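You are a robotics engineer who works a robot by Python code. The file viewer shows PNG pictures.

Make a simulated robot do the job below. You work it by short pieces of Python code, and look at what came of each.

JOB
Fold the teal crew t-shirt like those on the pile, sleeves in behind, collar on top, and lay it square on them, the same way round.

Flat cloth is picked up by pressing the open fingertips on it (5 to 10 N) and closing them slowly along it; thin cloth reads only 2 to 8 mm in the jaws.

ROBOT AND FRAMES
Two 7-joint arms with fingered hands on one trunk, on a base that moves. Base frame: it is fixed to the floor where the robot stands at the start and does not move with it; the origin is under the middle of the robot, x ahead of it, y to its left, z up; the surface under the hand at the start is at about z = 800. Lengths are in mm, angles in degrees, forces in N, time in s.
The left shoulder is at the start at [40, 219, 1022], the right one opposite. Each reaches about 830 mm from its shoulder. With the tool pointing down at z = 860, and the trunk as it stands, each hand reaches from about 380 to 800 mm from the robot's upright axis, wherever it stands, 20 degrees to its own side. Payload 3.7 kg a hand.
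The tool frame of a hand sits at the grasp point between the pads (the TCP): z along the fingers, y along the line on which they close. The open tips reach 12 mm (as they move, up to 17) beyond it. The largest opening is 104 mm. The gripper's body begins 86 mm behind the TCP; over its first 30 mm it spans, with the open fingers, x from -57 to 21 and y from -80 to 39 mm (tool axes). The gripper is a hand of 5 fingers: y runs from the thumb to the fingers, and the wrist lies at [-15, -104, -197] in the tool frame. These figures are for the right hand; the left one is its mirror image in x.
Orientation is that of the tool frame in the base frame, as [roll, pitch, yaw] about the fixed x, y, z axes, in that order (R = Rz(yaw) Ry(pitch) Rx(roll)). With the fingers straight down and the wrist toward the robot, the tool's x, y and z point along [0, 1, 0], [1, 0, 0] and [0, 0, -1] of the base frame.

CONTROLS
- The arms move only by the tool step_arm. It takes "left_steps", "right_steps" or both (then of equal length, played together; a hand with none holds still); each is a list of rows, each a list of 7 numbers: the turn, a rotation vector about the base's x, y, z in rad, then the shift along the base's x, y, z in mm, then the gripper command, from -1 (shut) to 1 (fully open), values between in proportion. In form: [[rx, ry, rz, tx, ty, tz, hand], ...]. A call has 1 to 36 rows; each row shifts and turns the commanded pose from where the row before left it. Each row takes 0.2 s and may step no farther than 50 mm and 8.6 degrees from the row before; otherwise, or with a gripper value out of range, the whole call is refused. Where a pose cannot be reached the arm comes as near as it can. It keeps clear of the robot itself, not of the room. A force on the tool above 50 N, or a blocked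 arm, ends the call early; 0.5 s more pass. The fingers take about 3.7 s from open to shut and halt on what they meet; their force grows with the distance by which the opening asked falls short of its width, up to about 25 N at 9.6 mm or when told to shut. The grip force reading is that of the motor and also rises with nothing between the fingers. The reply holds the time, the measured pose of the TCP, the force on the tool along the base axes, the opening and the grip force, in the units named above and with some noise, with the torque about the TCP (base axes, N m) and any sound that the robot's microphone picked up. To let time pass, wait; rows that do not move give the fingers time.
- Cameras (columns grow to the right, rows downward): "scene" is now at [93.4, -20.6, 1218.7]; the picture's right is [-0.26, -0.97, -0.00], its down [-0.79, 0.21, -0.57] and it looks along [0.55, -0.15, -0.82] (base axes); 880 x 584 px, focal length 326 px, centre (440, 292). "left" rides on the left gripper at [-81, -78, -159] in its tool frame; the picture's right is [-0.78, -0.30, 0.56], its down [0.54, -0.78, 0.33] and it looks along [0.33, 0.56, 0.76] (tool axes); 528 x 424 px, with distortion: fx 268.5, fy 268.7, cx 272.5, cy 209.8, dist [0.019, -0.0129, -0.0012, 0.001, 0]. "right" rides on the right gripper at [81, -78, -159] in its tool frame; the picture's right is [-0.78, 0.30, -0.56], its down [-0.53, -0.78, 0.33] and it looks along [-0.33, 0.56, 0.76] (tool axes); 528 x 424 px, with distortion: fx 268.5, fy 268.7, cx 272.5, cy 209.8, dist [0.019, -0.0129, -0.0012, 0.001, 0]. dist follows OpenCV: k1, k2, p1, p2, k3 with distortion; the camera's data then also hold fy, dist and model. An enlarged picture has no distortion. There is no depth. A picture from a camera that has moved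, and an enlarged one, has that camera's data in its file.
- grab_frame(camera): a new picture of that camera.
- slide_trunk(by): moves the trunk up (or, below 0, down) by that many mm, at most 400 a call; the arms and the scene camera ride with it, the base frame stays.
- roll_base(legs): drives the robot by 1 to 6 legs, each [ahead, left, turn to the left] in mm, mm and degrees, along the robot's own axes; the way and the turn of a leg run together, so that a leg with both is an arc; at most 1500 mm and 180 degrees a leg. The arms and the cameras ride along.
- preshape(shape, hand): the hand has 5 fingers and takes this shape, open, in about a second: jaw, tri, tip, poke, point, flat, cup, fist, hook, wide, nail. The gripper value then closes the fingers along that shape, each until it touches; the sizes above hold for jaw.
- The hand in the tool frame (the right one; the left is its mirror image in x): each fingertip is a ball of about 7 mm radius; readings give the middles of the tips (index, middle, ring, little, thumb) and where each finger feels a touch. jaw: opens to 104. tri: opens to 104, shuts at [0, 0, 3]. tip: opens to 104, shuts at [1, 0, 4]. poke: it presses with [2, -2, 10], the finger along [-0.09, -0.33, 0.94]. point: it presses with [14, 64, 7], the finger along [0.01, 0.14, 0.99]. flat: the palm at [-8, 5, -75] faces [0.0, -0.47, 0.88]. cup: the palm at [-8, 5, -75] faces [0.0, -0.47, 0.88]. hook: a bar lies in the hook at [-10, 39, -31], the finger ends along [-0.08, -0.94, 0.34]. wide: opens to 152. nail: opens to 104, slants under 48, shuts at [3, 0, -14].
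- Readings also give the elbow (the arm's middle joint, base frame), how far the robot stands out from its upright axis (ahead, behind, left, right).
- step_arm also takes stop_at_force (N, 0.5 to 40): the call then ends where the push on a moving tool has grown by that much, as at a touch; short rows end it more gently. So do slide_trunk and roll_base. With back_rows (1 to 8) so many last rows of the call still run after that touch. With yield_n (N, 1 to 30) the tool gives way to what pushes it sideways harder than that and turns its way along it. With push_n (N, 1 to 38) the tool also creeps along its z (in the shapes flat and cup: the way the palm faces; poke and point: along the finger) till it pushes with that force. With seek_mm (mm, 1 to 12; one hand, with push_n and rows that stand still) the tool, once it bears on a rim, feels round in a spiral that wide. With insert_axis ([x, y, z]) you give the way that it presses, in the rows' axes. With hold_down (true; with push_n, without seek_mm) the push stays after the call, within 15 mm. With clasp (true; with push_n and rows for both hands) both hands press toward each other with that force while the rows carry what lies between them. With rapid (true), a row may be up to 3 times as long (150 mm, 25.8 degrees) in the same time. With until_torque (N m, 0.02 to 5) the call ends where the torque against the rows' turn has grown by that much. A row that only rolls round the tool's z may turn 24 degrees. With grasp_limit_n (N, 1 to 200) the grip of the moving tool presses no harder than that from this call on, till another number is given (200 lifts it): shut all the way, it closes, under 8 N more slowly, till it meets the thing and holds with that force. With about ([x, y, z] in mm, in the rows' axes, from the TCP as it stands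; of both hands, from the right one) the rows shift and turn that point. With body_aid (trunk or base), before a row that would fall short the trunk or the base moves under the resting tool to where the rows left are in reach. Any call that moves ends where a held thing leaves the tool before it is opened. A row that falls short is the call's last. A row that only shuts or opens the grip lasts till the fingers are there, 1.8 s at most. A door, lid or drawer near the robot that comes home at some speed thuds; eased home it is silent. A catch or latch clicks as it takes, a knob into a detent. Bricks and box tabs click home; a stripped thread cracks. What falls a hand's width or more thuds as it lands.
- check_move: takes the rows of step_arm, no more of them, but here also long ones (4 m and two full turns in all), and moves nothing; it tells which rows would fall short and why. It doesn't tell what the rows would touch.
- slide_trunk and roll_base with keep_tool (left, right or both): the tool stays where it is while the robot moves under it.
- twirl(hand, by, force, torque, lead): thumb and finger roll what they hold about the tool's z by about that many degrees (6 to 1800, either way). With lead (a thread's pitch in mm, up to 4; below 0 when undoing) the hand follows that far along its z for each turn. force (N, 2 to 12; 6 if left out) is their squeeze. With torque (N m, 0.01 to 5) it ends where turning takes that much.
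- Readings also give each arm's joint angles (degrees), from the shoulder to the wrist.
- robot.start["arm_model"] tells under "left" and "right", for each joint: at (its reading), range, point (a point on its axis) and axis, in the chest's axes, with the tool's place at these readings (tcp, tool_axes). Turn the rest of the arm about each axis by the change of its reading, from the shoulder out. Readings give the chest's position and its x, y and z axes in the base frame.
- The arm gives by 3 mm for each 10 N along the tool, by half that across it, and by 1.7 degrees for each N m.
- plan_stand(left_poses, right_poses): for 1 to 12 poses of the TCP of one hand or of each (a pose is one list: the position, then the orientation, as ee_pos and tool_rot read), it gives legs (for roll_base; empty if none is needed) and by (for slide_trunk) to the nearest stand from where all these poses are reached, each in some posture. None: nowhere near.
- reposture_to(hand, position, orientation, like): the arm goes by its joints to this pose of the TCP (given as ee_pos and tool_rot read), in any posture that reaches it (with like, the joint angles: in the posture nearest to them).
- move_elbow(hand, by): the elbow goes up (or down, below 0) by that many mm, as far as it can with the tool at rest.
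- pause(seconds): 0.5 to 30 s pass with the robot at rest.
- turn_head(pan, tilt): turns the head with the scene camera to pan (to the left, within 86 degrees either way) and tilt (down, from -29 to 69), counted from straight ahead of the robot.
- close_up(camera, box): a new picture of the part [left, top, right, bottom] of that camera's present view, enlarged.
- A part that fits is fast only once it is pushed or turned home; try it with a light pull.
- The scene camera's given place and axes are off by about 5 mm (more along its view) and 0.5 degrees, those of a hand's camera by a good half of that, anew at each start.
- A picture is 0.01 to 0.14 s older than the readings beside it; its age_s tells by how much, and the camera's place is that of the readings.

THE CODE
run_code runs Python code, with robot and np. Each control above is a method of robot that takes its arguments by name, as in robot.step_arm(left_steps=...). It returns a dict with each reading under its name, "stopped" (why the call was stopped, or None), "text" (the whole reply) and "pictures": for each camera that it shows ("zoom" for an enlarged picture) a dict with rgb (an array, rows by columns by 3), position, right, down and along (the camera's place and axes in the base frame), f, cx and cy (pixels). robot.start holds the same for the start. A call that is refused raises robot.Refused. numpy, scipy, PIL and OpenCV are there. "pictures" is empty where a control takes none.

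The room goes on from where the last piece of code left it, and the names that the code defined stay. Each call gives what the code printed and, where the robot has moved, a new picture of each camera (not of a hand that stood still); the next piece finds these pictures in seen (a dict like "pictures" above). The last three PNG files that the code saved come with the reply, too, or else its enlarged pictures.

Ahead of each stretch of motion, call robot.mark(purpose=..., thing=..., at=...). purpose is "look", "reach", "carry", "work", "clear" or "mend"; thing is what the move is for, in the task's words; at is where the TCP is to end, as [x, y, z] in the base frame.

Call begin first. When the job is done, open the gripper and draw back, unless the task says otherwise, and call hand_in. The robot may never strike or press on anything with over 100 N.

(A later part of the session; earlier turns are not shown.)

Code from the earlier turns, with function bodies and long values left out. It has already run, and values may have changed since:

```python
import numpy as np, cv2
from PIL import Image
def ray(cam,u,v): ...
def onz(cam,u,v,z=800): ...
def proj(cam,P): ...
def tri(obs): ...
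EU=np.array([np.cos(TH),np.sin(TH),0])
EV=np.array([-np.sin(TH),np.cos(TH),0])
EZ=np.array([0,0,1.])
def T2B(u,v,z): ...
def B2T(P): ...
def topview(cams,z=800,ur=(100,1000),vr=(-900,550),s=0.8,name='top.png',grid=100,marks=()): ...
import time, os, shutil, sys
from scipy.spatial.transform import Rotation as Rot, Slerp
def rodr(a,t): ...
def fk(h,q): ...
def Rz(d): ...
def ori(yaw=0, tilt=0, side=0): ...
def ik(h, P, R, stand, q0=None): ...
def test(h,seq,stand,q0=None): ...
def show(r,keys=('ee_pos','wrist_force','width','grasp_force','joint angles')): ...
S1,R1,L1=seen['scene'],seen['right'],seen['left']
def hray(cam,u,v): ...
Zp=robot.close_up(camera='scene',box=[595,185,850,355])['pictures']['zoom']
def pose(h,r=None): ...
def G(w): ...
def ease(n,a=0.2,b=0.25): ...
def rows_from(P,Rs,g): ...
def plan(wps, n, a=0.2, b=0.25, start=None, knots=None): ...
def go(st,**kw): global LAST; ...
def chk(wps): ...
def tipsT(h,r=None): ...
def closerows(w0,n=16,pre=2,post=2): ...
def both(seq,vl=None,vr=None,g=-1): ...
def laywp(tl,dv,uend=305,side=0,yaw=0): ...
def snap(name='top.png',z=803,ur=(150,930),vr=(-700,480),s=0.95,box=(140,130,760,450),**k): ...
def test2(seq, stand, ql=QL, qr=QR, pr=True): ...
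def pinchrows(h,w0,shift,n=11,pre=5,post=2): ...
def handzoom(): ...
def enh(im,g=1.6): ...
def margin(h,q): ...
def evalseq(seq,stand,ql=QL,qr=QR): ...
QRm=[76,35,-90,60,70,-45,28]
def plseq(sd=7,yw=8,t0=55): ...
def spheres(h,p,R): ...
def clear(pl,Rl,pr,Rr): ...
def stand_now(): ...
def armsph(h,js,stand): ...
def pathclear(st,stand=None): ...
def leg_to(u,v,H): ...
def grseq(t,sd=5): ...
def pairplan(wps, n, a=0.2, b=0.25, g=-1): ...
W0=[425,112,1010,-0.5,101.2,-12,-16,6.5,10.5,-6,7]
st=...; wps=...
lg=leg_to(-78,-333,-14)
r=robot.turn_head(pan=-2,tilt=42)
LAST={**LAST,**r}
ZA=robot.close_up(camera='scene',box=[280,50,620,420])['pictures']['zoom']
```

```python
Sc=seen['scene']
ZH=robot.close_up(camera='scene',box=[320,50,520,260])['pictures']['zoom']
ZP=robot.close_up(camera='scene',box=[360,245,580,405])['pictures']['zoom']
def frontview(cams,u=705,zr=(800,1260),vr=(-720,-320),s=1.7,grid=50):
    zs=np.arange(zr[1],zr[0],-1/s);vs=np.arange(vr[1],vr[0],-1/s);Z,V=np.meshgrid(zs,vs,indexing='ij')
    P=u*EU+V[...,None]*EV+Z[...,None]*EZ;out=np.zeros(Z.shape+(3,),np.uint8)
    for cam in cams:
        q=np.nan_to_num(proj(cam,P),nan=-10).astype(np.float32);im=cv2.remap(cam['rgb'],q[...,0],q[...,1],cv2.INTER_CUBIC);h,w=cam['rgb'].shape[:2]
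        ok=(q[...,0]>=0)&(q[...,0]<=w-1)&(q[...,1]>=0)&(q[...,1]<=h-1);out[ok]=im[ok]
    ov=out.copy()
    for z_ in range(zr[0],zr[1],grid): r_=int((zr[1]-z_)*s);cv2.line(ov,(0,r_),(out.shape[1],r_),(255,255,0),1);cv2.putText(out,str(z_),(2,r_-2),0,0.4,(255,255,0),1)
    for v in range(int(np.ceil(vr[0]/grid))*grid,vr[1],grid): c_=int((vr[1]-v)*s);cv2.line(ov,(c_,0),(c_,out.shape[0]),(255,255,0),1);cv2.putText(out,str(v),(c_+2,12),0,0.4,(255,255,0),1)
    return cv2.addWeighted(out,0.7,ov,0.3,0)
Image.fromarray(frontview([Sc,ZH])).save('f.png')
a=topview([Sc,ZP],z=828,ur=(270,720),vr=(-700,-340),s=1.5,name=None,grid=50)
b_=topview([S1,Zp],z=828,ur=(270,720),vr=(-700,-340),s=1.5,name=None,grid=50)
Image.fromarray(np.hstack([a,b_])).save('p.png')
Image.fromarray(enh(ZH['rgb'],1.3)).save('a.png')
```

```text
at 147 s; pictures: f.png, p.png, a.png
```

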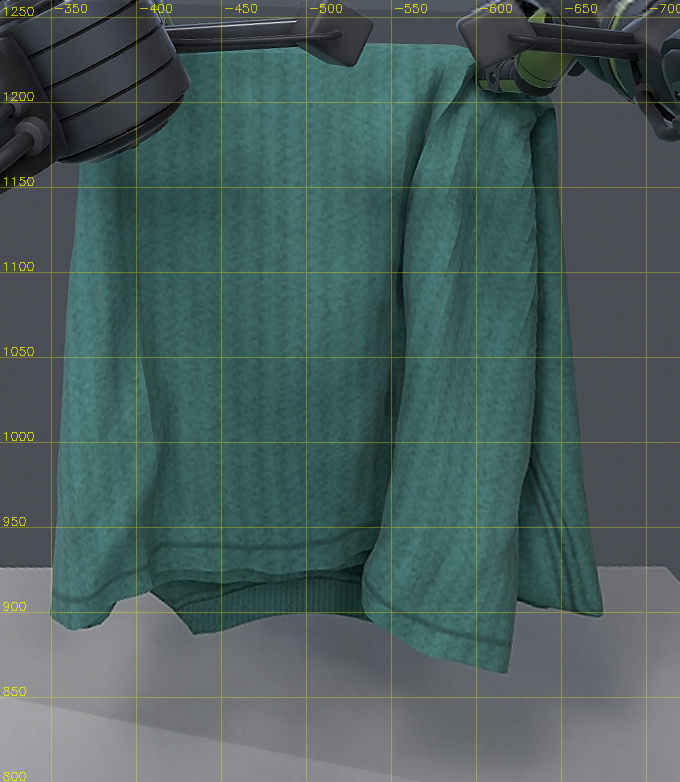

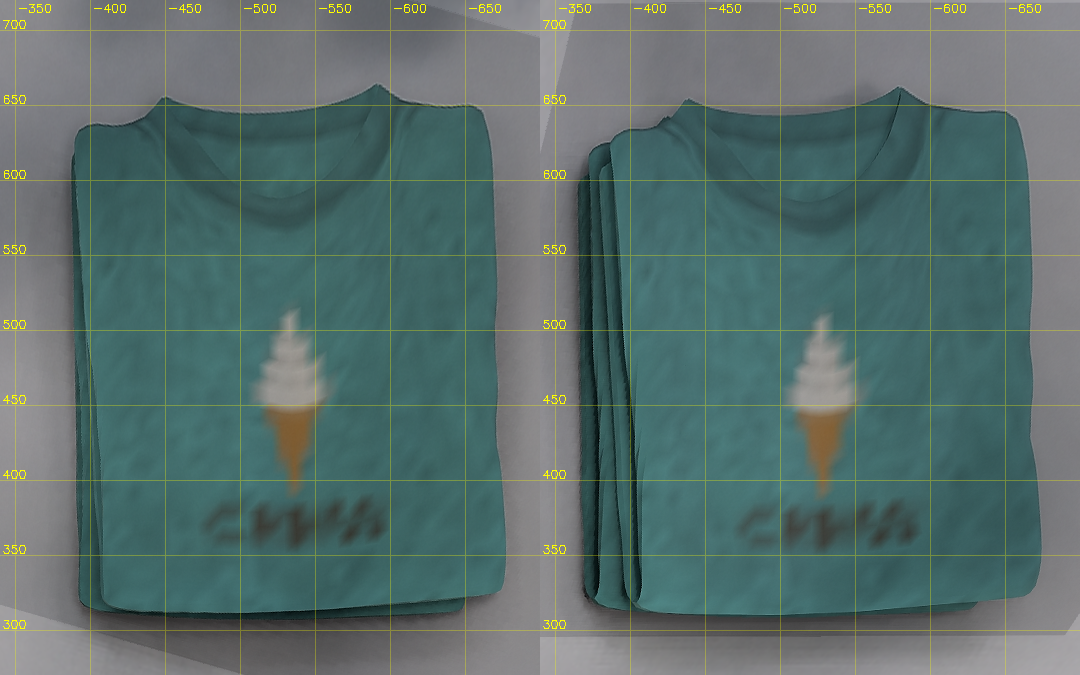

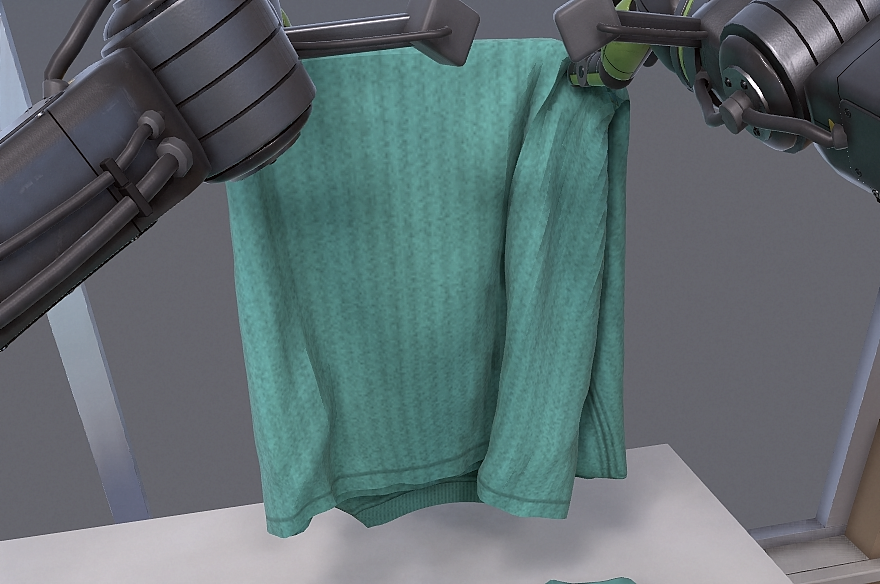

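```python
HALF=101.0
def laypose(l,th,u0,vc,z0,tilt,yo=(-5,4),sd=(-6,7),rollfrac=1.0):
    t=np.radians(th);out={}
    for h,b,k in (('left',HALF,0),('right',-HALF,1)):
        d=l*np.cos(t)-b*np.sin(t);tau=l*np.sin(t)+b*np.cos(t)
        P=T2B(u0+l-tau*np.sin(t),vc+tau*np.cos(t),z0+d+(3 if k else 0))
        R=Rz(th*rollfrac)@Rot.from_rotvec(-np.radians(th*rollfrac)*EU).as_matrix()@ori(yo[k],tilt,sd[k])
        out[h]=(P,R)
    return out
def posesplan(keys,n,a=0.2,b=0.3,g=-1):
    wp={h:[(*B2T(k[h][0]),k[h][1],g) for k in keys] for h in ('left','right')}
    return plan(wp,n,a,b)
def lerp_pair(k1,m=4):
    # rigid blend from the present pair to k1
    pl,Rl=pose('left');pr,Rr=pose('right');keys=[]
    for f in np.linspace(0,1,m+1)[1:]:
        a_=pl+(k1['left'][0]-pl)*f;b_=pr+(k1['right'][0]-pr)*f;c_=(a_+b_)/2;d=(a_-b_)/np.linalg.norm(a_-b_)
        L=(np.linalg.norm(pl-pr)*(1-f)+np.linalg.norm(k1['left'][0]-k1['right'][0])*f)/2
        keys.append({'left':(c_+d*L,Slerp([0,1],Rot.from_matrix([Rl,k1['left'][1]]))(f).as_matrix()),'right':(c_-d*L,Slerp([0,1],Rot.from_matrix([Rr,k1['right'][1]]))(f).as_matrix())})
    return keys
for rf,tl in [(1,52),(0.7,52),(0.5,56)]:
    k1=laypose(370,14,358,-525,845,tl,rollfrac=rf);print({h:B2T(k1[h][0]).round() for h in k1})
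    st=posesplan(lerp_pair(k1),12,0.35,0.45)
    pc_=pathclear(st);c=robot.check_move(**st);t=c['text'].split('fingertips')[0];print(rf,min(pc_),t[:300])
    if 'every row' in t and min(pc_)[0]>10: break
```

```text
{'left': array([ 683., -343., 1180.]), 'right': array([ 730., -533., 1231.])}
1 (15, 0, 0) right hand would fall short: row 5, 6, 7, 8, 9, 10 (row 5: joint 7 at its end (1 is at the shoulder); short by 10.0 mm and 3.0 degrees; no clear posture reaches the last pose from here; it does with the base 100.0 mm ahead and 0.0 to the left; with body_aid the robot looks for a place from which the
{'left': array([ 683., -343., 1180.]), 'right': array([ 730., -533., 1231.])}
0.7 (15, 0, 0) right hand would fall short: row 5, 6, 7, 8, 9 (row 5: joint 7 at its end (1 is at the shoulder); short by 9.0 mm and 2.0 degrees; no clear posture reaches the last pose from here; it does with the base 100.0 mm ahead and 0.0 to the left; with body_aid the robot looks for a place from which the rows
{'left': array([ 683., -343., 1180.]), 'right': array([ 730., -533., 1231.])}
0.5 (15, 0, 0) right hand would fall short: row 6, 7, 8, 10 (row 6: joint 7 at its end (1 is at the shoulder); short by 9.0 mm and 1.0 degrees; the last pose is in reach with the trunk moved by 100.0 mm; with body_aid the robot looks for a place from which the rows are in reach)
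left
at 147 s; pictures: scene
```

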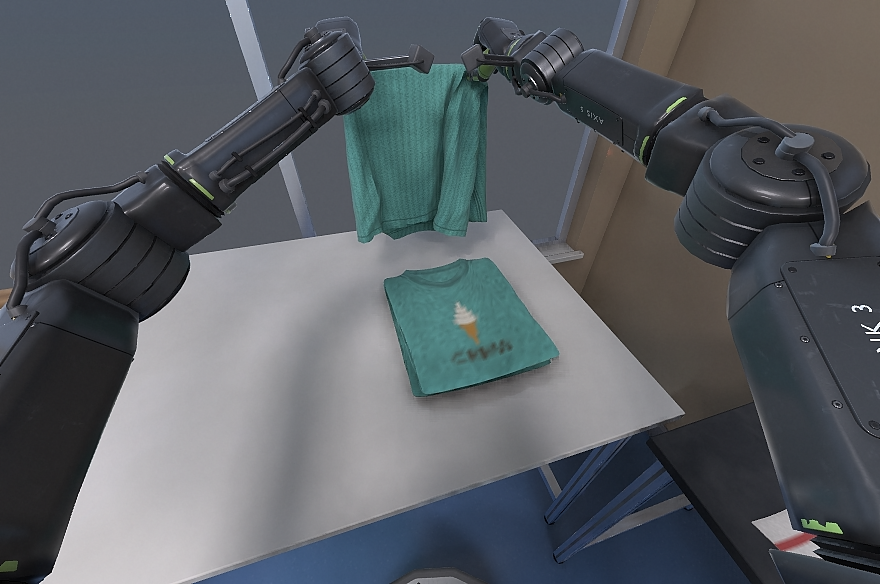

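```python
def laypose(l,th,u0,vc,z0,tilt,yo=(-5,4),sd=(-6,7),yf=(1,0),rf=(1,1),dt=0):
    t=np.radians(th);out={}
    for h,b,k in (('left',HALF,0),('right',-HALF,1)):
        d=l*np.cos(t)-b*np.sin(t);tau=l*np.sin(t)+b*np.cos(t)
        P=T2B(u0+l-tau*np.sin(t),vc+tau*np.cos(t),z0+d+(3 if k else 0))
        R=Rz(th*yf[k])@Rot.from_rotvec(-np.radians(th*rf[k])*EU).as_matrix()@ori(yo[k],tilt+dt*k,sd[k])
        out[h]=(P,R)
    return out
ok=False
for u0,yf,rf,tl,dt in [(345,(0.3,0.3),(0.7,0.7),50,0),(345,(0,0.3),(0.5,0.5),48,0),(335,(0,0.5),(0.5,0.5),46,0),(335,(0,0.5),(0.3,0.3),46,0),(335,(0,0),(0,0),50,0)]:
    k1=laypose(370,14,u0,-525,840,tl,yf=yf,rf=rf,dt=dt)
    st=posesplan(lerp_pair(k1),12,0.35,0.45)
    pc_=pathclear(st);c=robot.check_move(**st);t=c['text'].split('fingertips')[0];print(u0,yf,rf,tl,min(pc_),t[:160])
    if 'every row' in t and min(pc_)[0]>10: ok=True;break
```

```text
345 (0.3, 0.3) (0.7, 0.7) 50 (15, 0, 0) right hand would fall short: row 8, 10 (row 8: joint 7 at its end (1 is at the shoulder); short by 11.0 mm and 2.0 degrees; the last pose is in reach with the t
345 (0, 0.3) (0.5, 0.5) 48 (15, 0, 0) right hand would fall short: row 7, 9 (row 7: joint 7 at its end (1 is at the shoulder); short by 10.0 mm and 1.0 degrees; the last pose is in reach with the tr
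335 (0, 0.5) (0.5, 0.5) 46 (15, 0, 0) right hand would fall short: row 7, 8, 9, 11 (row 7: joint 7 at its end (1 is at the shoulder); short by 11.0 mm and 2.0 degrees; the last pose is in reach with
335 (0, 0.5) (0.3, 0.3) 46 (15, 0, 0) right hand would fall short: row 7, 8, 10 (row 7: joint 7 at its end (1 is at the shoulder); short by 11.0 mm and 2.0 degrees; the last pose is in reach with th
335 (0, 0) (0, 0) 50 (15, 0, 0) every row is in reach
left
at 147 s; pictures: scene
```

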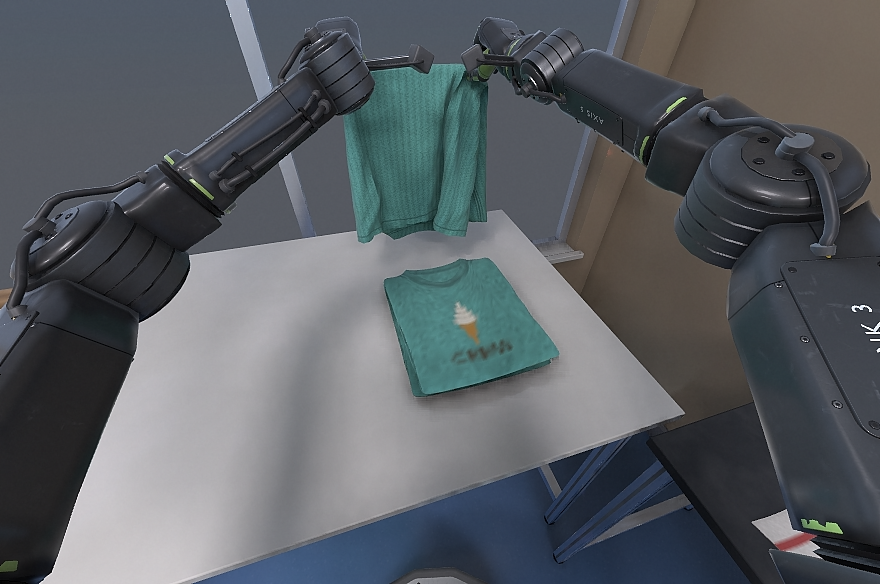

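```python
robot.mark(purpose='mend',thing='sagging side fold of the folded t-shirt',at=list(k1['left'][0]))
r=go(st)
time.sleep(1.0)
Sc=robot.grab_frame(camera='scene')['pictures']['scene']
ZH=robot.close_up(camera='scene',box=[300,50,520,280])['pictures']['zoom'];Image.fromarray(enh(ZH['rgb'],1.3)).save('a.png')
def packetview(cams,ar=(-30,400),br=(-220,220),s=1.6,grid=50,off=10):
    pl,_=pose('left');pr,_=pose('right');c=(pl+pr)/2;eb=(pl-pr)/np.linalg.norm(pl-pr)
    n=np.cross(eb,EZ);n/=np.linalg.norm(n);ea=np.cross(eb,n);c=c+n*off
    As=np.arange(ar[0],ar[1],1/s);Bs=np.arange(br[1],br[0],-1/s);A,B=np.meshgrid(As,Bs,indexing='ij')
    P=c+A[...,None]*ea+B[...,None]*eb;out=np.zeros(A.shape+(3,),np.uint8)
    for cam in cams:
        q=np.nan_to_num(proj(cam,P),nan=-10).astype(np.float32);im=cv2.remap(cam['rgb'],q[...,0],q[...,1],cv2.INTER_CUBIC);h,w=cam['rgb'].shape[:2]
        ok=(q[...,0]>=0)&(q[...,0]<=w-1)&(q[...,1]>=0)&(q[...,1]<=h-1);out[ok]=im[ok]
    ov=out.copy()
    for a in range(0,ar[1],grid): r_=int((a-ar[0])*s);cv2.line(ov,(0,r_),(out.shape[1],r_),(255,255,0),1);cv2.putText(out,str(a),(2,r_-2),0,0.4,(255,255,0),1)
    for b in range(-200,br[1],grid): c_=int((br[1]-b)*s);cv2.line(ov,(c_,0),(c_,out.shape[0]),(255,255,0),1);cv2.putText(out,str(b),(c_+2,12),0,0.4,(255,255,0),1)
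    return cv2.addWeighted(out,0.7,ov,0.3,0)
Image.fromarray(packetview([Sc,ZH])).save('f.png')
```

```text
stopped: None clock 150.7
left T [ 659.7 -341.8 1176.9] y [0.64 0.03 0.76] z [ 0.76 -0.14 -0.64] F [ 0.7 -1.3 -0.2] w 6.4 g 24.8 q [ 90.  30. -69.  85.  11. -67.  72.]
right T [ 707.7 -532.1 1225.6] y [ 0.65 -0.04  0.76] z [ 0.76  0.13 -0.64] F [-0.6  0.7 -1.3] w 1.4 g 24.7 q [ 110.    1. -104.   27.  -97.   16. -146.]
base [ -81.1 -323.4] -13.9 chest z 1107.3 out [840.0, 380.0, 440.0, 280.0]
at 152 s; pictures: scene, right, left, a.png, f.png
```

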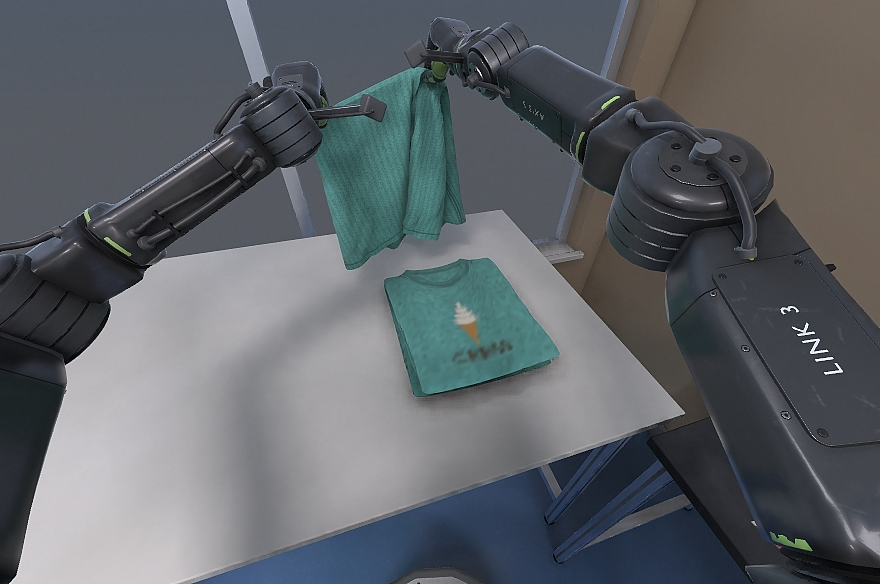

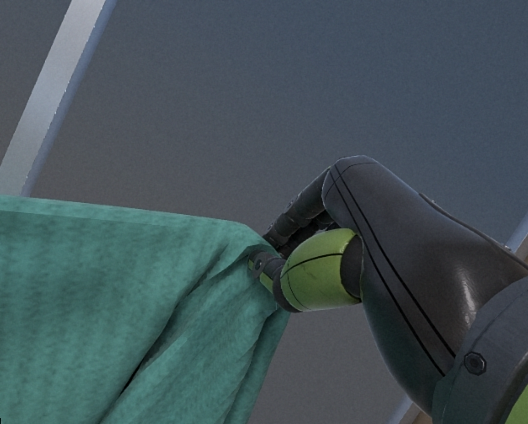

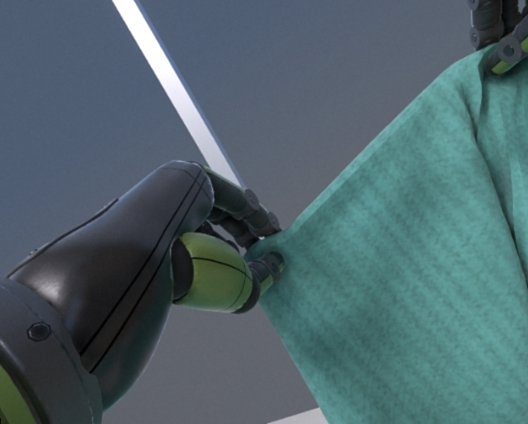

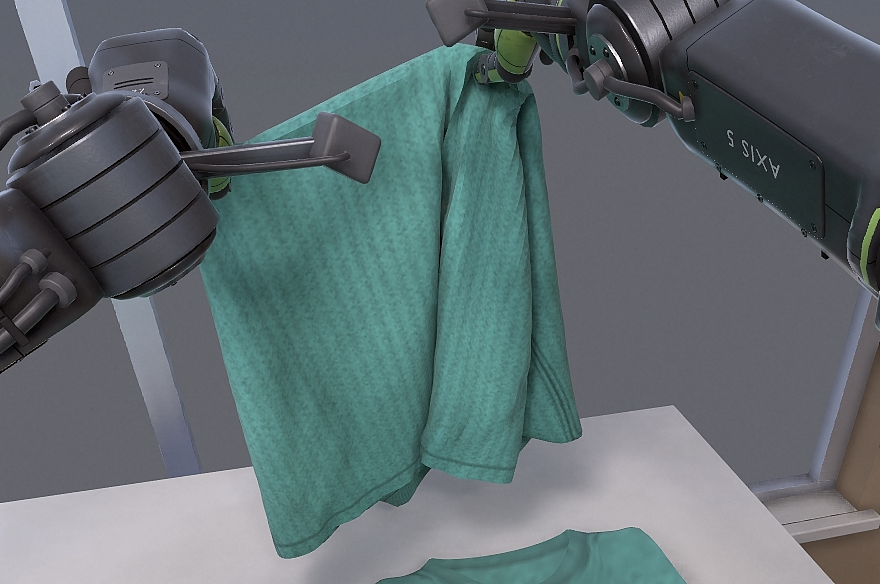

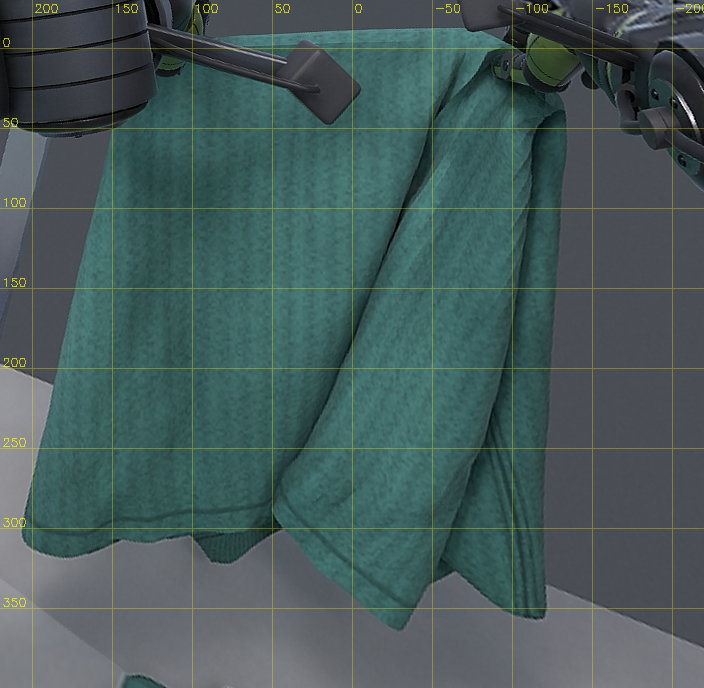

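```python
VC=-530
def lv(u,z_,tilt,yo=(-5,4),sd=(-6,7),vc=None,dz=3):
    vc=VC if vc is None else vc
    return {'left':(T2B(u,vc+HALF,z_),ori(yo[0],tilt,sd[0])),'right':(T2B(u,vc-HALF,z_+dz),ori(yo[1],tilt,sd[1]))}
for u,z_,tl,yr in [(715,1195,52,3),(708,1195,52,2),(700,1198,52,2)]:
    k1=lv(u,z_,tl,yo=(-5,yr))
    st=posesplan(lerp_pair(k1),11,0.3,0.4)
    pc_=pathclear(st);c=robot.check_move(**st);t=c['text'].split('fingertips')[0];print(u,min(pc_),t[:160])
    if 'every row' in t and min(pc_)[0]>10: break
if 'every row' in t:
    r=go(st);time.sleep(0.8)
    Sc=robot.grab_frame(camera='scene')['pictures']['scene']
    ZH=robot.close_up(camera='scene',box=[320,60,540,290])['pictures']['zoom'];Image.fromarray(enh(ZH['rgb'],1.3)).save('a.png')
    Image.fromarray(packetview([Sc,ZH])).save('f.png')
```

```text
715 (20, 0, 0) right hand would fall short: row 9 (row 9: joint 7 at its end (1 is at the shoulder); short by 8.0 mm and 0.0 degrees; another posture of the arm reaches the la
708 (16, 0, 0) every row is in reach
left 
stopped: None clock 154.7
left T [ 708.  -429.  1193.2] y [0.62 0.03 0.78] z [ 0.78 -0.13 -0.61] F [ 0.1 -1.4 -0.7] w 6.4 g 24.9 q [ 94.  10. -69.  56.   6. -57.  71.]
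right T [ 707.9 -633.  1198.5] y [ 0.62 -0.08  0.78] z [ 0.79  0.1  -0.61] F [ 0.   1.  -0.7] w 1.4 g 25.2 q [ 105.   11. -100.   29.  -91.   10. -159.]
base [ -81.1 -323.4] -13.9 chest z 1107.5 out [860.0, 380.0, 330.0, 330.0]
at 155 s; pictures: scene, right, left, a.png, f.png
```

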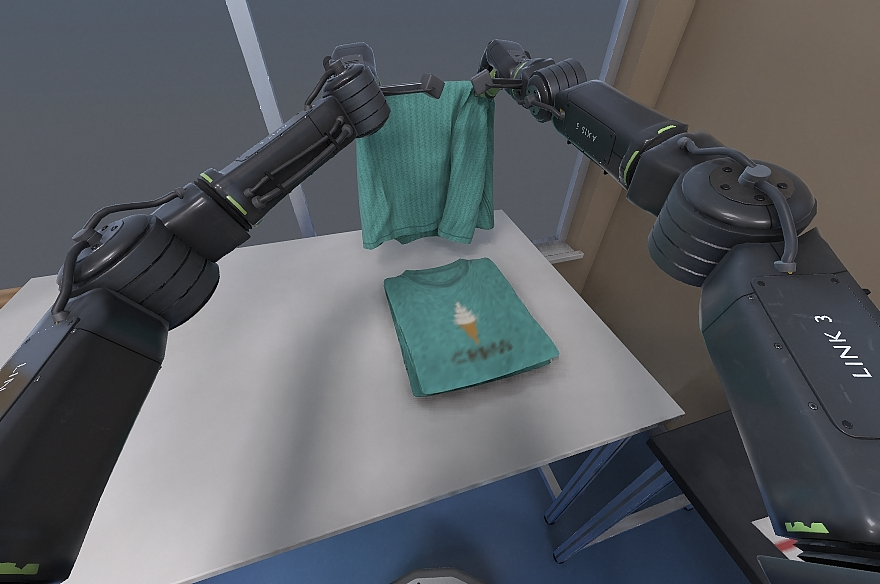

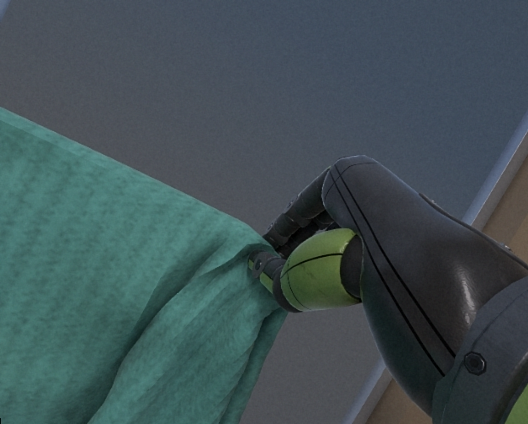

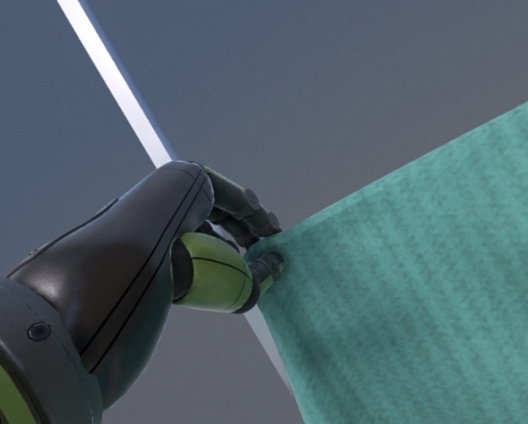

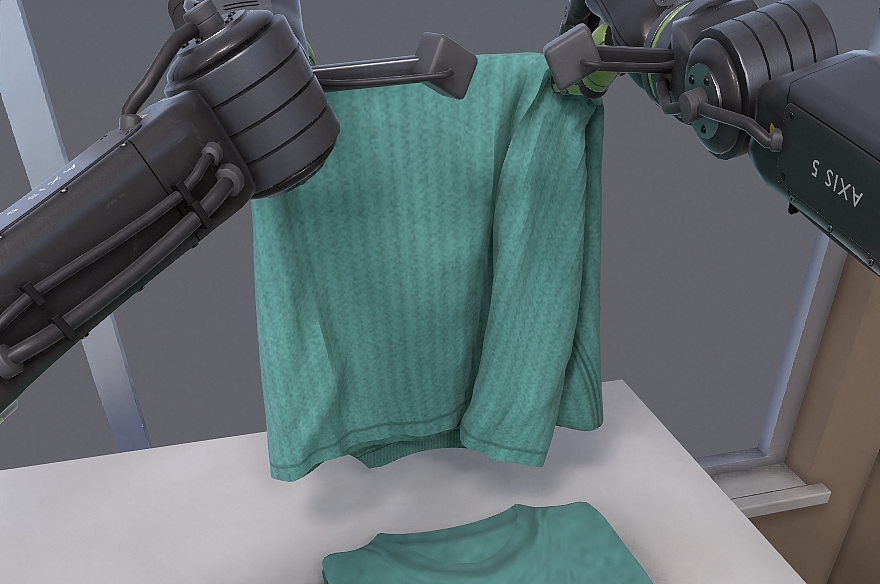

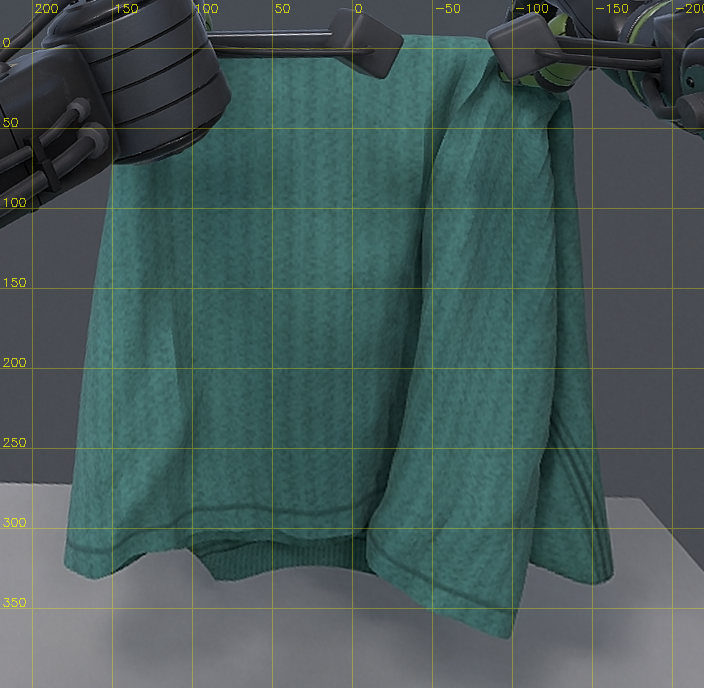

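```python
VC=-527
for yo_end,sd_end in [((-6,8),(-6,7)),((-6,12),(-6,9))]:
    keys=[lv(702,1165,50,yo=(-5,3)),lv(655,1125,46,yo=(-5,5)),lv(520,1012,38,yo=(-6,7)),lv(420,925,34,yo=yo_end,sd=sd_end),lv(372,885,34,yo=yo_end,sd=sd_end)]
    st=posesplan(keys,24,0.15,0.3)
    full=posesplan(keys+[lv(332,853,34,yo=yo_end,sd=sd_end),lv(305,860,34,yo=yo_end,sd=sd_end)],30,0.15,0.3)
    pc_=pathclear(full);c=robot.check_move(**full);t=c['text'].split('fingertips')[0];print(min(pc_),t[:400])
    if 'every row' in t and min(pc_)[0]>10: break
```

```text
(17, 0, 0) every row is in reach
left
at 155 s; pictures: scene
```

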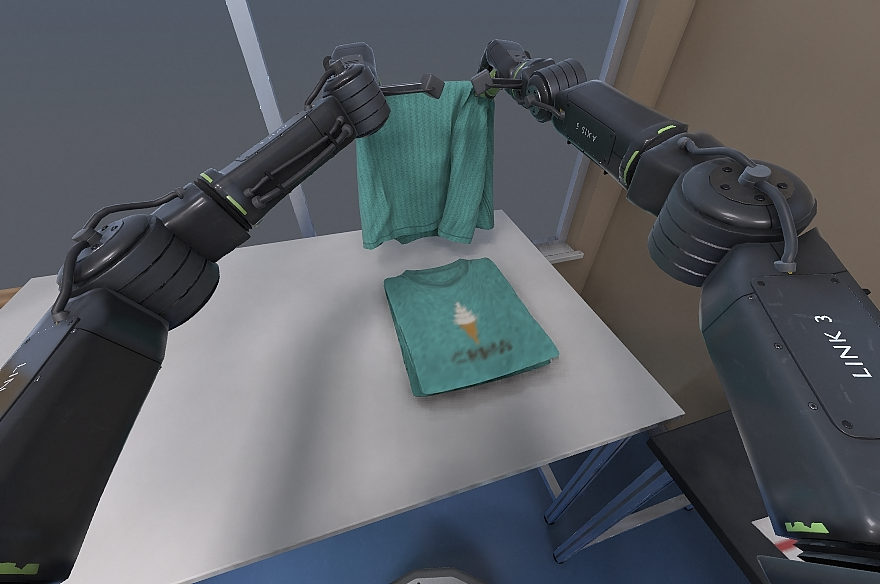

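```python
PILE=[(656,-450),(664,-592),(650,-660),(325,-675),(313,-530),(318,-408),(633,-392)]
robot.mark(purpose='carry',thing='folded t-shirt',at=list(T2B(332,VC+HALF,853)))
r=go(st)
def pilesnap(z=840,name='p.png',extra=()):
    s0=robot.grab_frame(camera='scene')['pictures']['scene']
    q=proj(s0,np.array([T2B(u,v,825) for u in (270,720) for v in (-340,-720)]))
    box=[int(max(0,q[:,0].min())),int(max(0,q[:,1].min()-15)),int(min(880,q[:,0].max())),int(min(584,q[:,1].max()))]
    zp=robot.close_up(camera='scene',box=box)['pictures']['zoom'];Image.fromarray(zp['rgb']).save('a.png')
    im=topview([s0,zp],z=z,ur=(250,740),vr=(-730,-330),s=1.6,name=None,grid=50)
    cv2.polylines(im,[np.array([((-330-v)*1.6,(740-u)*1.6) for u,v in PILE],np.int32)],True,(255,0,0),1)
    Image.fromarray(im).save(name);return s0,zp
S,ZS=pilesnap()
```

```text
stopped: None clock 161.4
left T [ 371.7 -425.9  885.7] y [ 0.83 -0.03  0.55] z [ 0.54 -0.15 -0.83] F [ 0.8 -0.5 -0.3] w 6.0 g 25.1 q [  61.   18.  -90.  123.  -10. -110.   95.]
right T [ 370.1 -625.8  888.4] y [0.83 0.04 0.55] z [ 0.54  0.18 -0.83] F [ 0.3 -0.8 -0.2] w 1.4 g 24.8 q [  34.   64.  -49.  124. -164.   34. -118.]
base [ -81.1 -323.4] -13.9 chest z 1107.8 out [540.0, 380.0, 360.0, 580.0]
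at 161 s; pictures: scene, right, left, a.png, p.png
```

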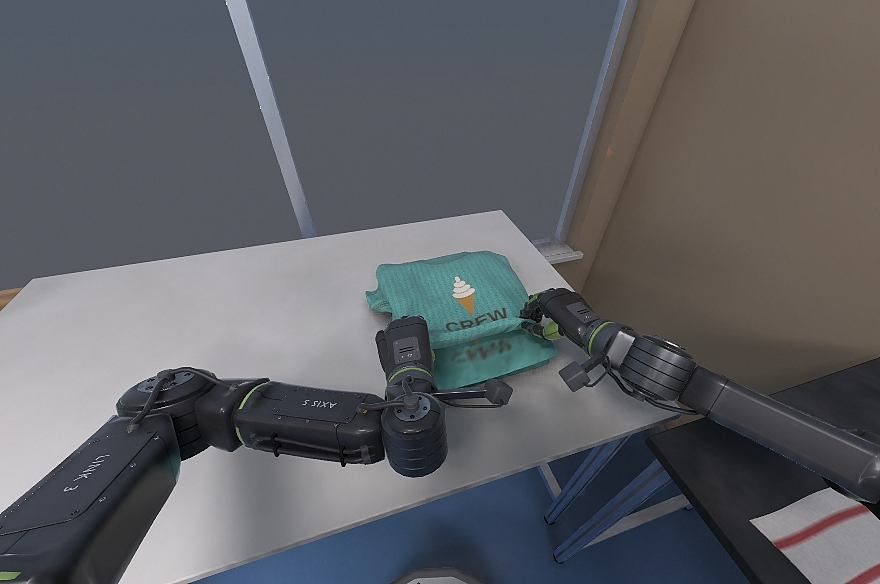

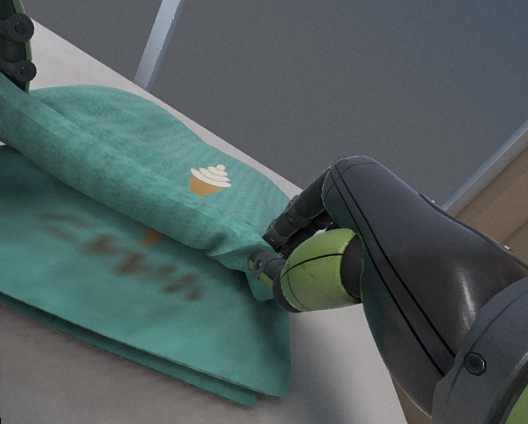

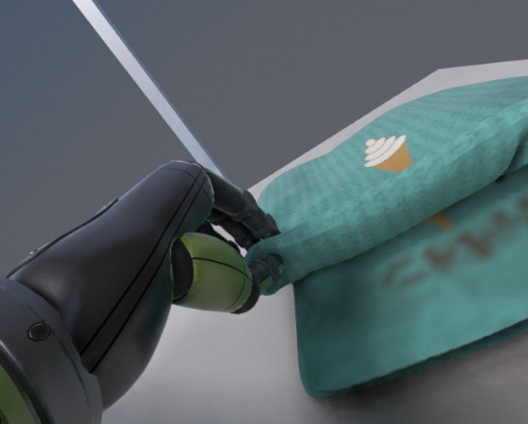

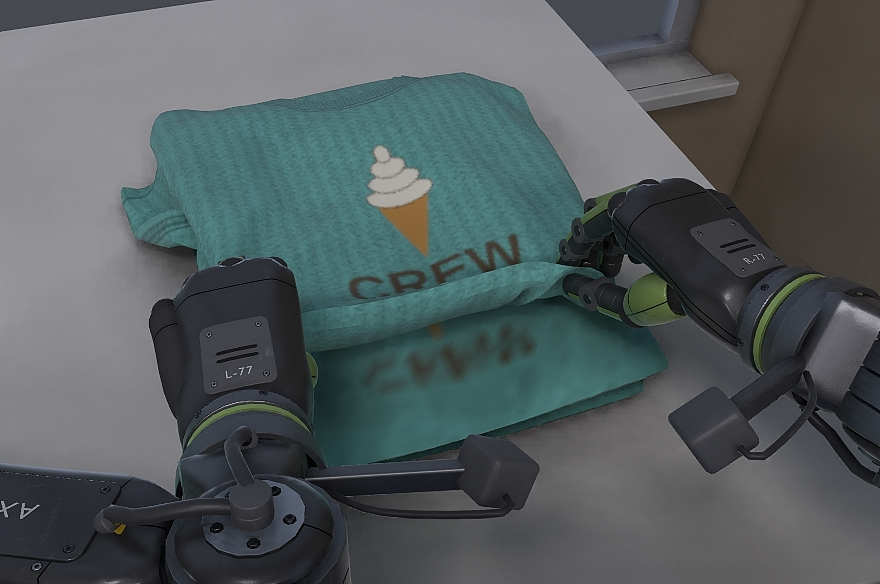

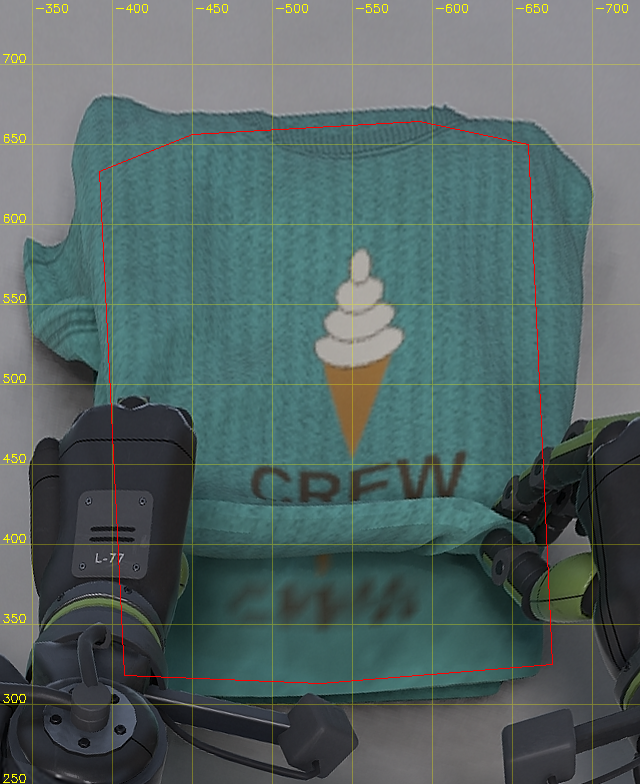

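```python
Lc,Rc=seen['left'],seen['right']
print(B2T(Lc['position']).round(),B2T(Rc['position']).round(),B2T(S['position']).round())
for nm,o in [('cone top',[(ZS,381,146),(Lc,392,134),(Rc,220,164)]),('cone left',[(ZS,378,208),(Lc,376,166),(Rc,190,179)]),('cone right',[(ZS,428,198),(Lc,407,148),(Rc,227,189)]),('pile near left',[(S,424,394),(Lc,310,392)])]:
    p,e=tri(o);print(nm,B2T(p).round(),e)
Z2=robot.close_up(camera='scene',box=[355,235,455,325])['pictures']['zoom'];Image.fromarray(enh(Z2['rgb'],1.4)).save('a.png')
Z3=robot.close_up(camera='scene',box=[430,235,550,325])['pictures']['zoom'];Image.fromarray(enh(Z3['rgb'],1.4)).save('b.png')
```

```text
[ 211. -480.  982.] [ 209. -578.  987.] [  26. -356. 1324.]
cone top [ 534. -557.  871.] [array([20.3,  7.2]), array([-21.6,   3.3]), array([3.1, 5.1])]
cone left [ 500. -534.  852.] [array([ 7.9, -0.8]), array([-6.5,  3.1]), array([0.9, 1.2])]
cone right [ 496. -571.  859.] [array([ 7.7, -3.6]), array([-6. , -2.3]), array([-5.2,  4.5])]
pile near left [ 315. -411.  828.] [array([-0. ,  0.2]), array([-0.1, -0.6])]
at 161 s; pictures: a.png, b.png
```

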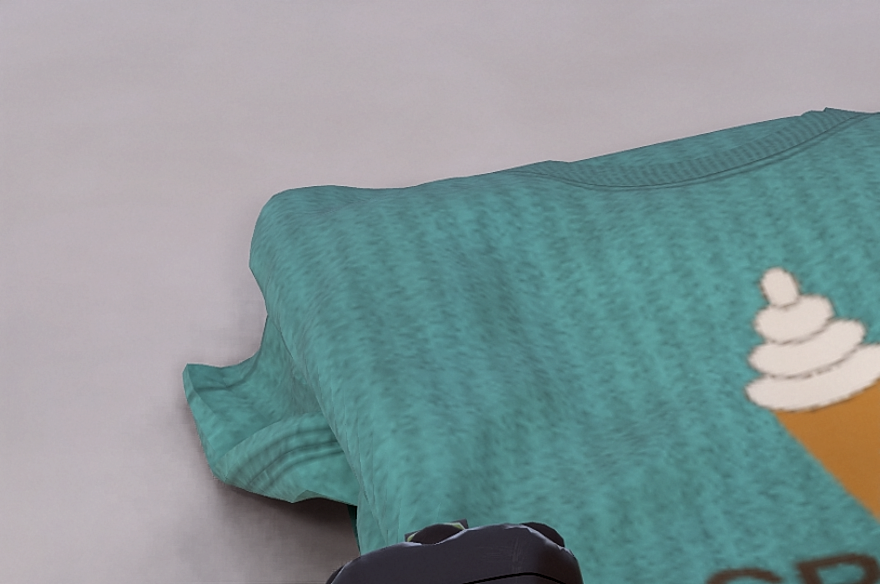

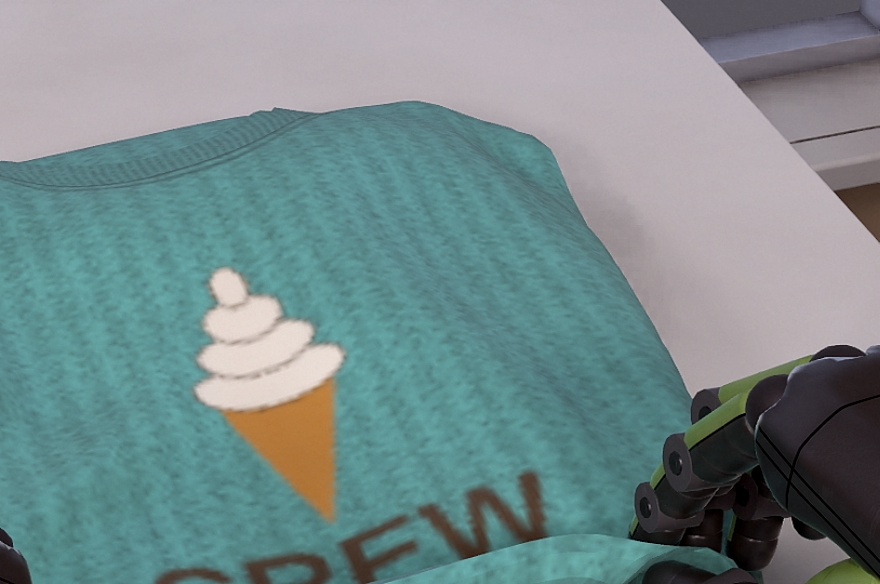

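```python
robot.mark(purpose='mend',thing='folded t-shirt, collar end rolled under',at=list(T2B(815,VC+HALF,1150)))
keys=[lv(420,935,34,yo=(-6,8)),lv(530,1050,38,yo=(-6,7)),lv(630,1165,45,yo=(-5,5)),lv(685,1205,48,yo=(-5,3))]
st=posesplan(keys,18,0.2,0.35)
pc_=pathclear(st);c=robot.check_move(**st);t=c['text'].split('fingertips')[0];print(min(pc_),t[:400])
if 'every row' in t and min(pc_)[0]>10:
    r=go(st)
    r=robot.roll_base(legs=[leg_to(-2,-372,-9)]);LAST={**LAST,**r};show(LAST)
    time.sleep(0.5)
    Sc=robot.grab_frame(camera='scene')['pictures']['scene']
    ZH=robot.close_up(camera='scene',box=[320,60,540,290])['pictures']['zoom'];Image.fromarray(enh(ZH['rgb'],1.3)).save('a.png')
    Image.fromarray(packetview([Sc,ZH])).save('f.png')
```

```text
(22, 0, 0) every row is in reach
left 
stopped: None clock 166.0
left T [ 685.3 -426.3 1204.4] y [0.67 0.02 0.74] z [ 0.73 -0.13 -0.67] F [ 0.5 -0.9 -0.8] w 6.0 g 25.3 q [ 95.  12. -66.  62.  11. -63.  66.]
right T [ 685.6 -627.5 1208. ] y [ 0.67 -0.04  0.74] z [ 0.74  0.12 -0.66] F [-0.1  0.4 -0.7] w 1.4 g 24.8 q [  95.   13.  -56.   38. -122.   30. -168.]
base [ -81.1 -323.4] -13.9 chest z 1108.1 out [840.0, 370.0, 340.0, 350.0]
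stopped: None clock 168.2
left T [ 769.3 -407.7 1204.2] y [0.67 0.08 0.74] z [ 0.74 -0.07 -0.67] F [ 0.5 -0.9 -0.6] w 6.0 g 24.5 q [ 95.  12. -66.  62.  11. -63.  66.]
right T [ 786.9 -608.1 1208.1] y [0.67 0.01 0.74] z [ 0.72  0.19 -0.66] F [ 0.3  0.3 -0.7] w 1.4 g 25.4 q [  95.   13.  -56.   38. -122.   30. -168.]
base [   2.7 -377.3] -8.8 chest z 1108.3 out [840.0, 370.0, 340.0, 350.0]
at 170 s; pictures: scene, right, left, a.png, f.png
```

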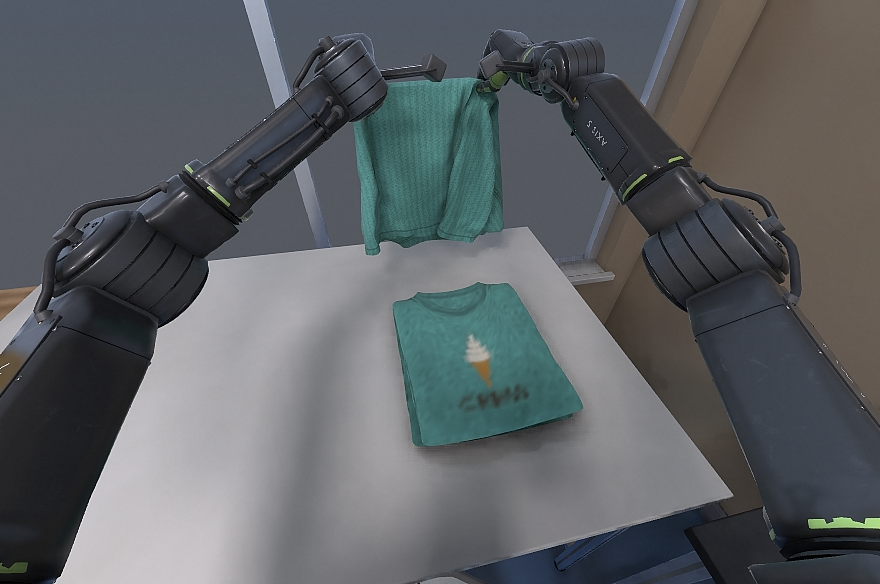

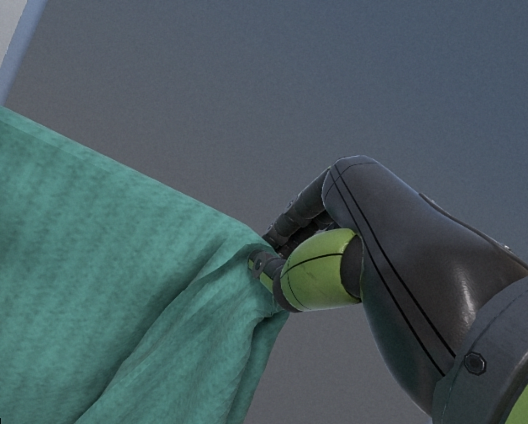

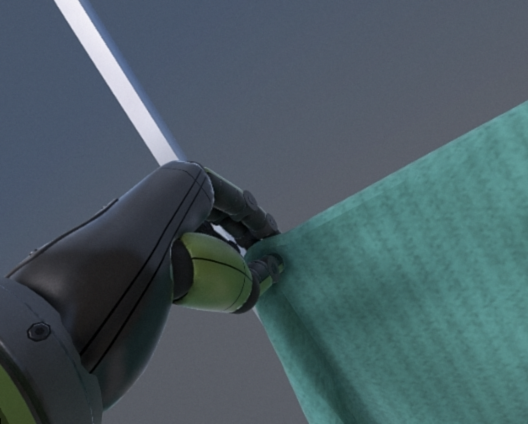

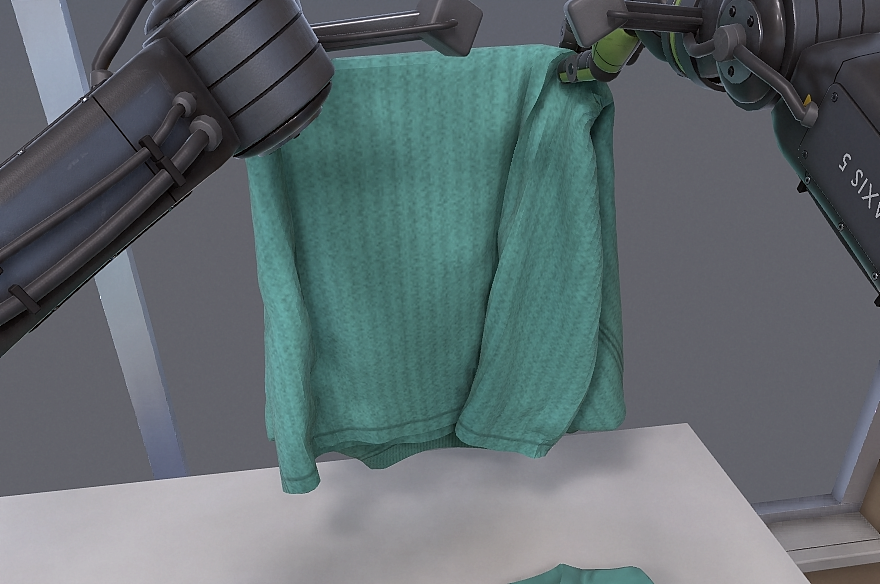

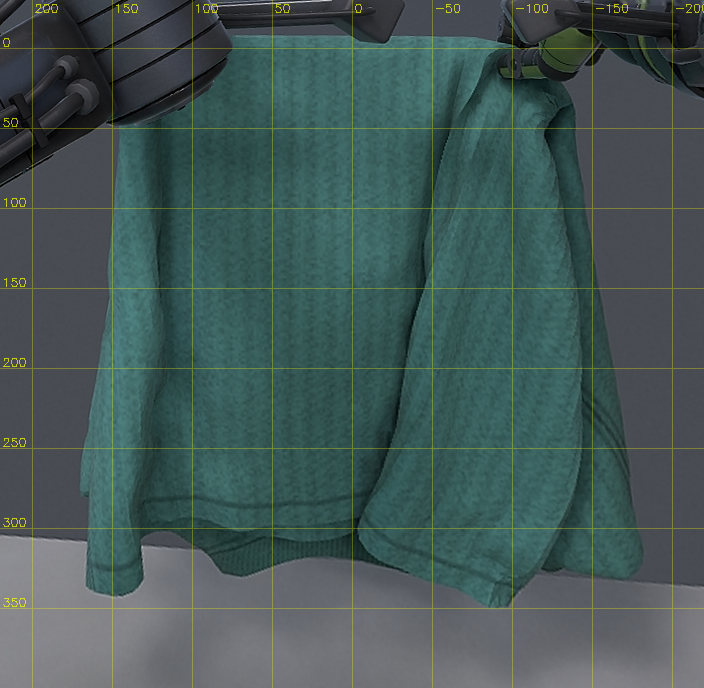

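```python
def pairseq(L,vc,half=101,yo=(-5,5),sd=(-6,7)):
    return [((u,vc+half,z_,yo[0],t,sd[0]),(u,vc-half,z_,yo[1],t,sd[1])) for u,z_,t in L]
qn=(LAST['left_joint angles'],LAST['right_joint angles'])
La=[(460,1205,45),(250,1200,35),(130,1170,30),(130,1075,25),(200,1045,20),(330,925,12),(437,822,5)]
for u0,cz in [(-300,1107),(-320,1107)]:
    print('lay',u0,evalseq(pairseq(La,-20),(u0,-20,0,cz),ql=qn[0],qr=qn[1]))
Lb=[(150,812,60),(150,900,50),(300,1000,40),(440,1120,40)]
for u0,cz in [(-300,1107),(-340,1107),(-300,1040)]:
    print('edge clamp',u0,cz,evalseq(pairseq(Lb,-20,110),(u0,-20,0,cz),qr=[50,45,-40,100,-145,50,-140]));print('   other',evalseq(pairseq(Lb,-20,110),(u0,-20,0,cz),qr=QRm))
Lc_=[(440,1120,30),(600,965,15),(755,815,0)]
for u0,cz in [(10,1107),(10,1040)]:
    print('far',u0,cz,evalseq(pairseq(Lc_,-20,110),(u0,-20,0,cz)));print('   other',evalseq(pairseq(Lc_,-20,110),(u0,-20,0,cz),qr=QRm))
```

```text
lay -300 0(j4 63)/0(9,j5)  0(j4 111)/0(23,j5)  0(j4 133)/0(6,j6)  0(j4 139)/0(4,j4)  0(j4 125)/0(19,j4)  0(j4 91)/0(23,j5)  0(j4 35)/0(15,j7)
lay -320 0(j4 55)/0(11,j5)  0(j4 107)/0(23,j5)  0(j4 129)/0(10,j6)  0(j4 136)/0(7,j4)  0(j4 120)/0(23,j4)  0(j4 85)/0(24,j5)  2(j4 9)/3(3,j7)
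edge clamp -300 1107 0(j4 117)/92(3,j5)  0(j4 136)/79(3,j5)  0(j4 114)/20(3,j5)  0(j4 74)/0(19,j3)
   other 0(j4 117)/0(27,j4)  0(j4 136)/0(7,j4)  0(j4 114)/0(29,j4)  0(j4 74)/0(50,j2)
edge clamp -340 1107 0(j4 111)/87(3,j5)  0(j4 130)/76(3,j5)  0(j4 105)/17(3,j5)  0(j4 59)/0(25,j3)
   other 0(j4 111)/0(31,j6)  0(j4 130)/0(13,j4)  0(j4 105)/0(39,j4)  0(j4 59)/0(44,j2)
edge clamp -300 1040 0(j4 128)/91(3,j5)  14(j4 141)/76(3,j5)  0(j4 114)/0(3,j5)  0(j4 68)/0(19,j5)
   other 0(j4 128)/0(15,j4)  14(j4 141)/15(3,j4)  0(j4 114)/0(29,j4)  0(j4 68)/0(46,j2)
far 10 1107 0(j4 139)/0(4,j4)  0(j4 104)/0(29,j5)  5(j4 8)/7(3,j7)
   other 0(j4 139)/0(4,j4)  0(j4 104)/0(40,j4)  5(j4 8)/5(6,j4)
far 10 1040 0(j4 131)/0(12,j4)  0(j4 102)/0(39,j5)  0(j4 17)/0(3,j7)
   other 0(j4 131)/0(12,j4)  0(j4 102)/0(42,j4)  0(j4 17)/0(15,j4)
at 170 s; pictures: none, as the robot has not moved
```

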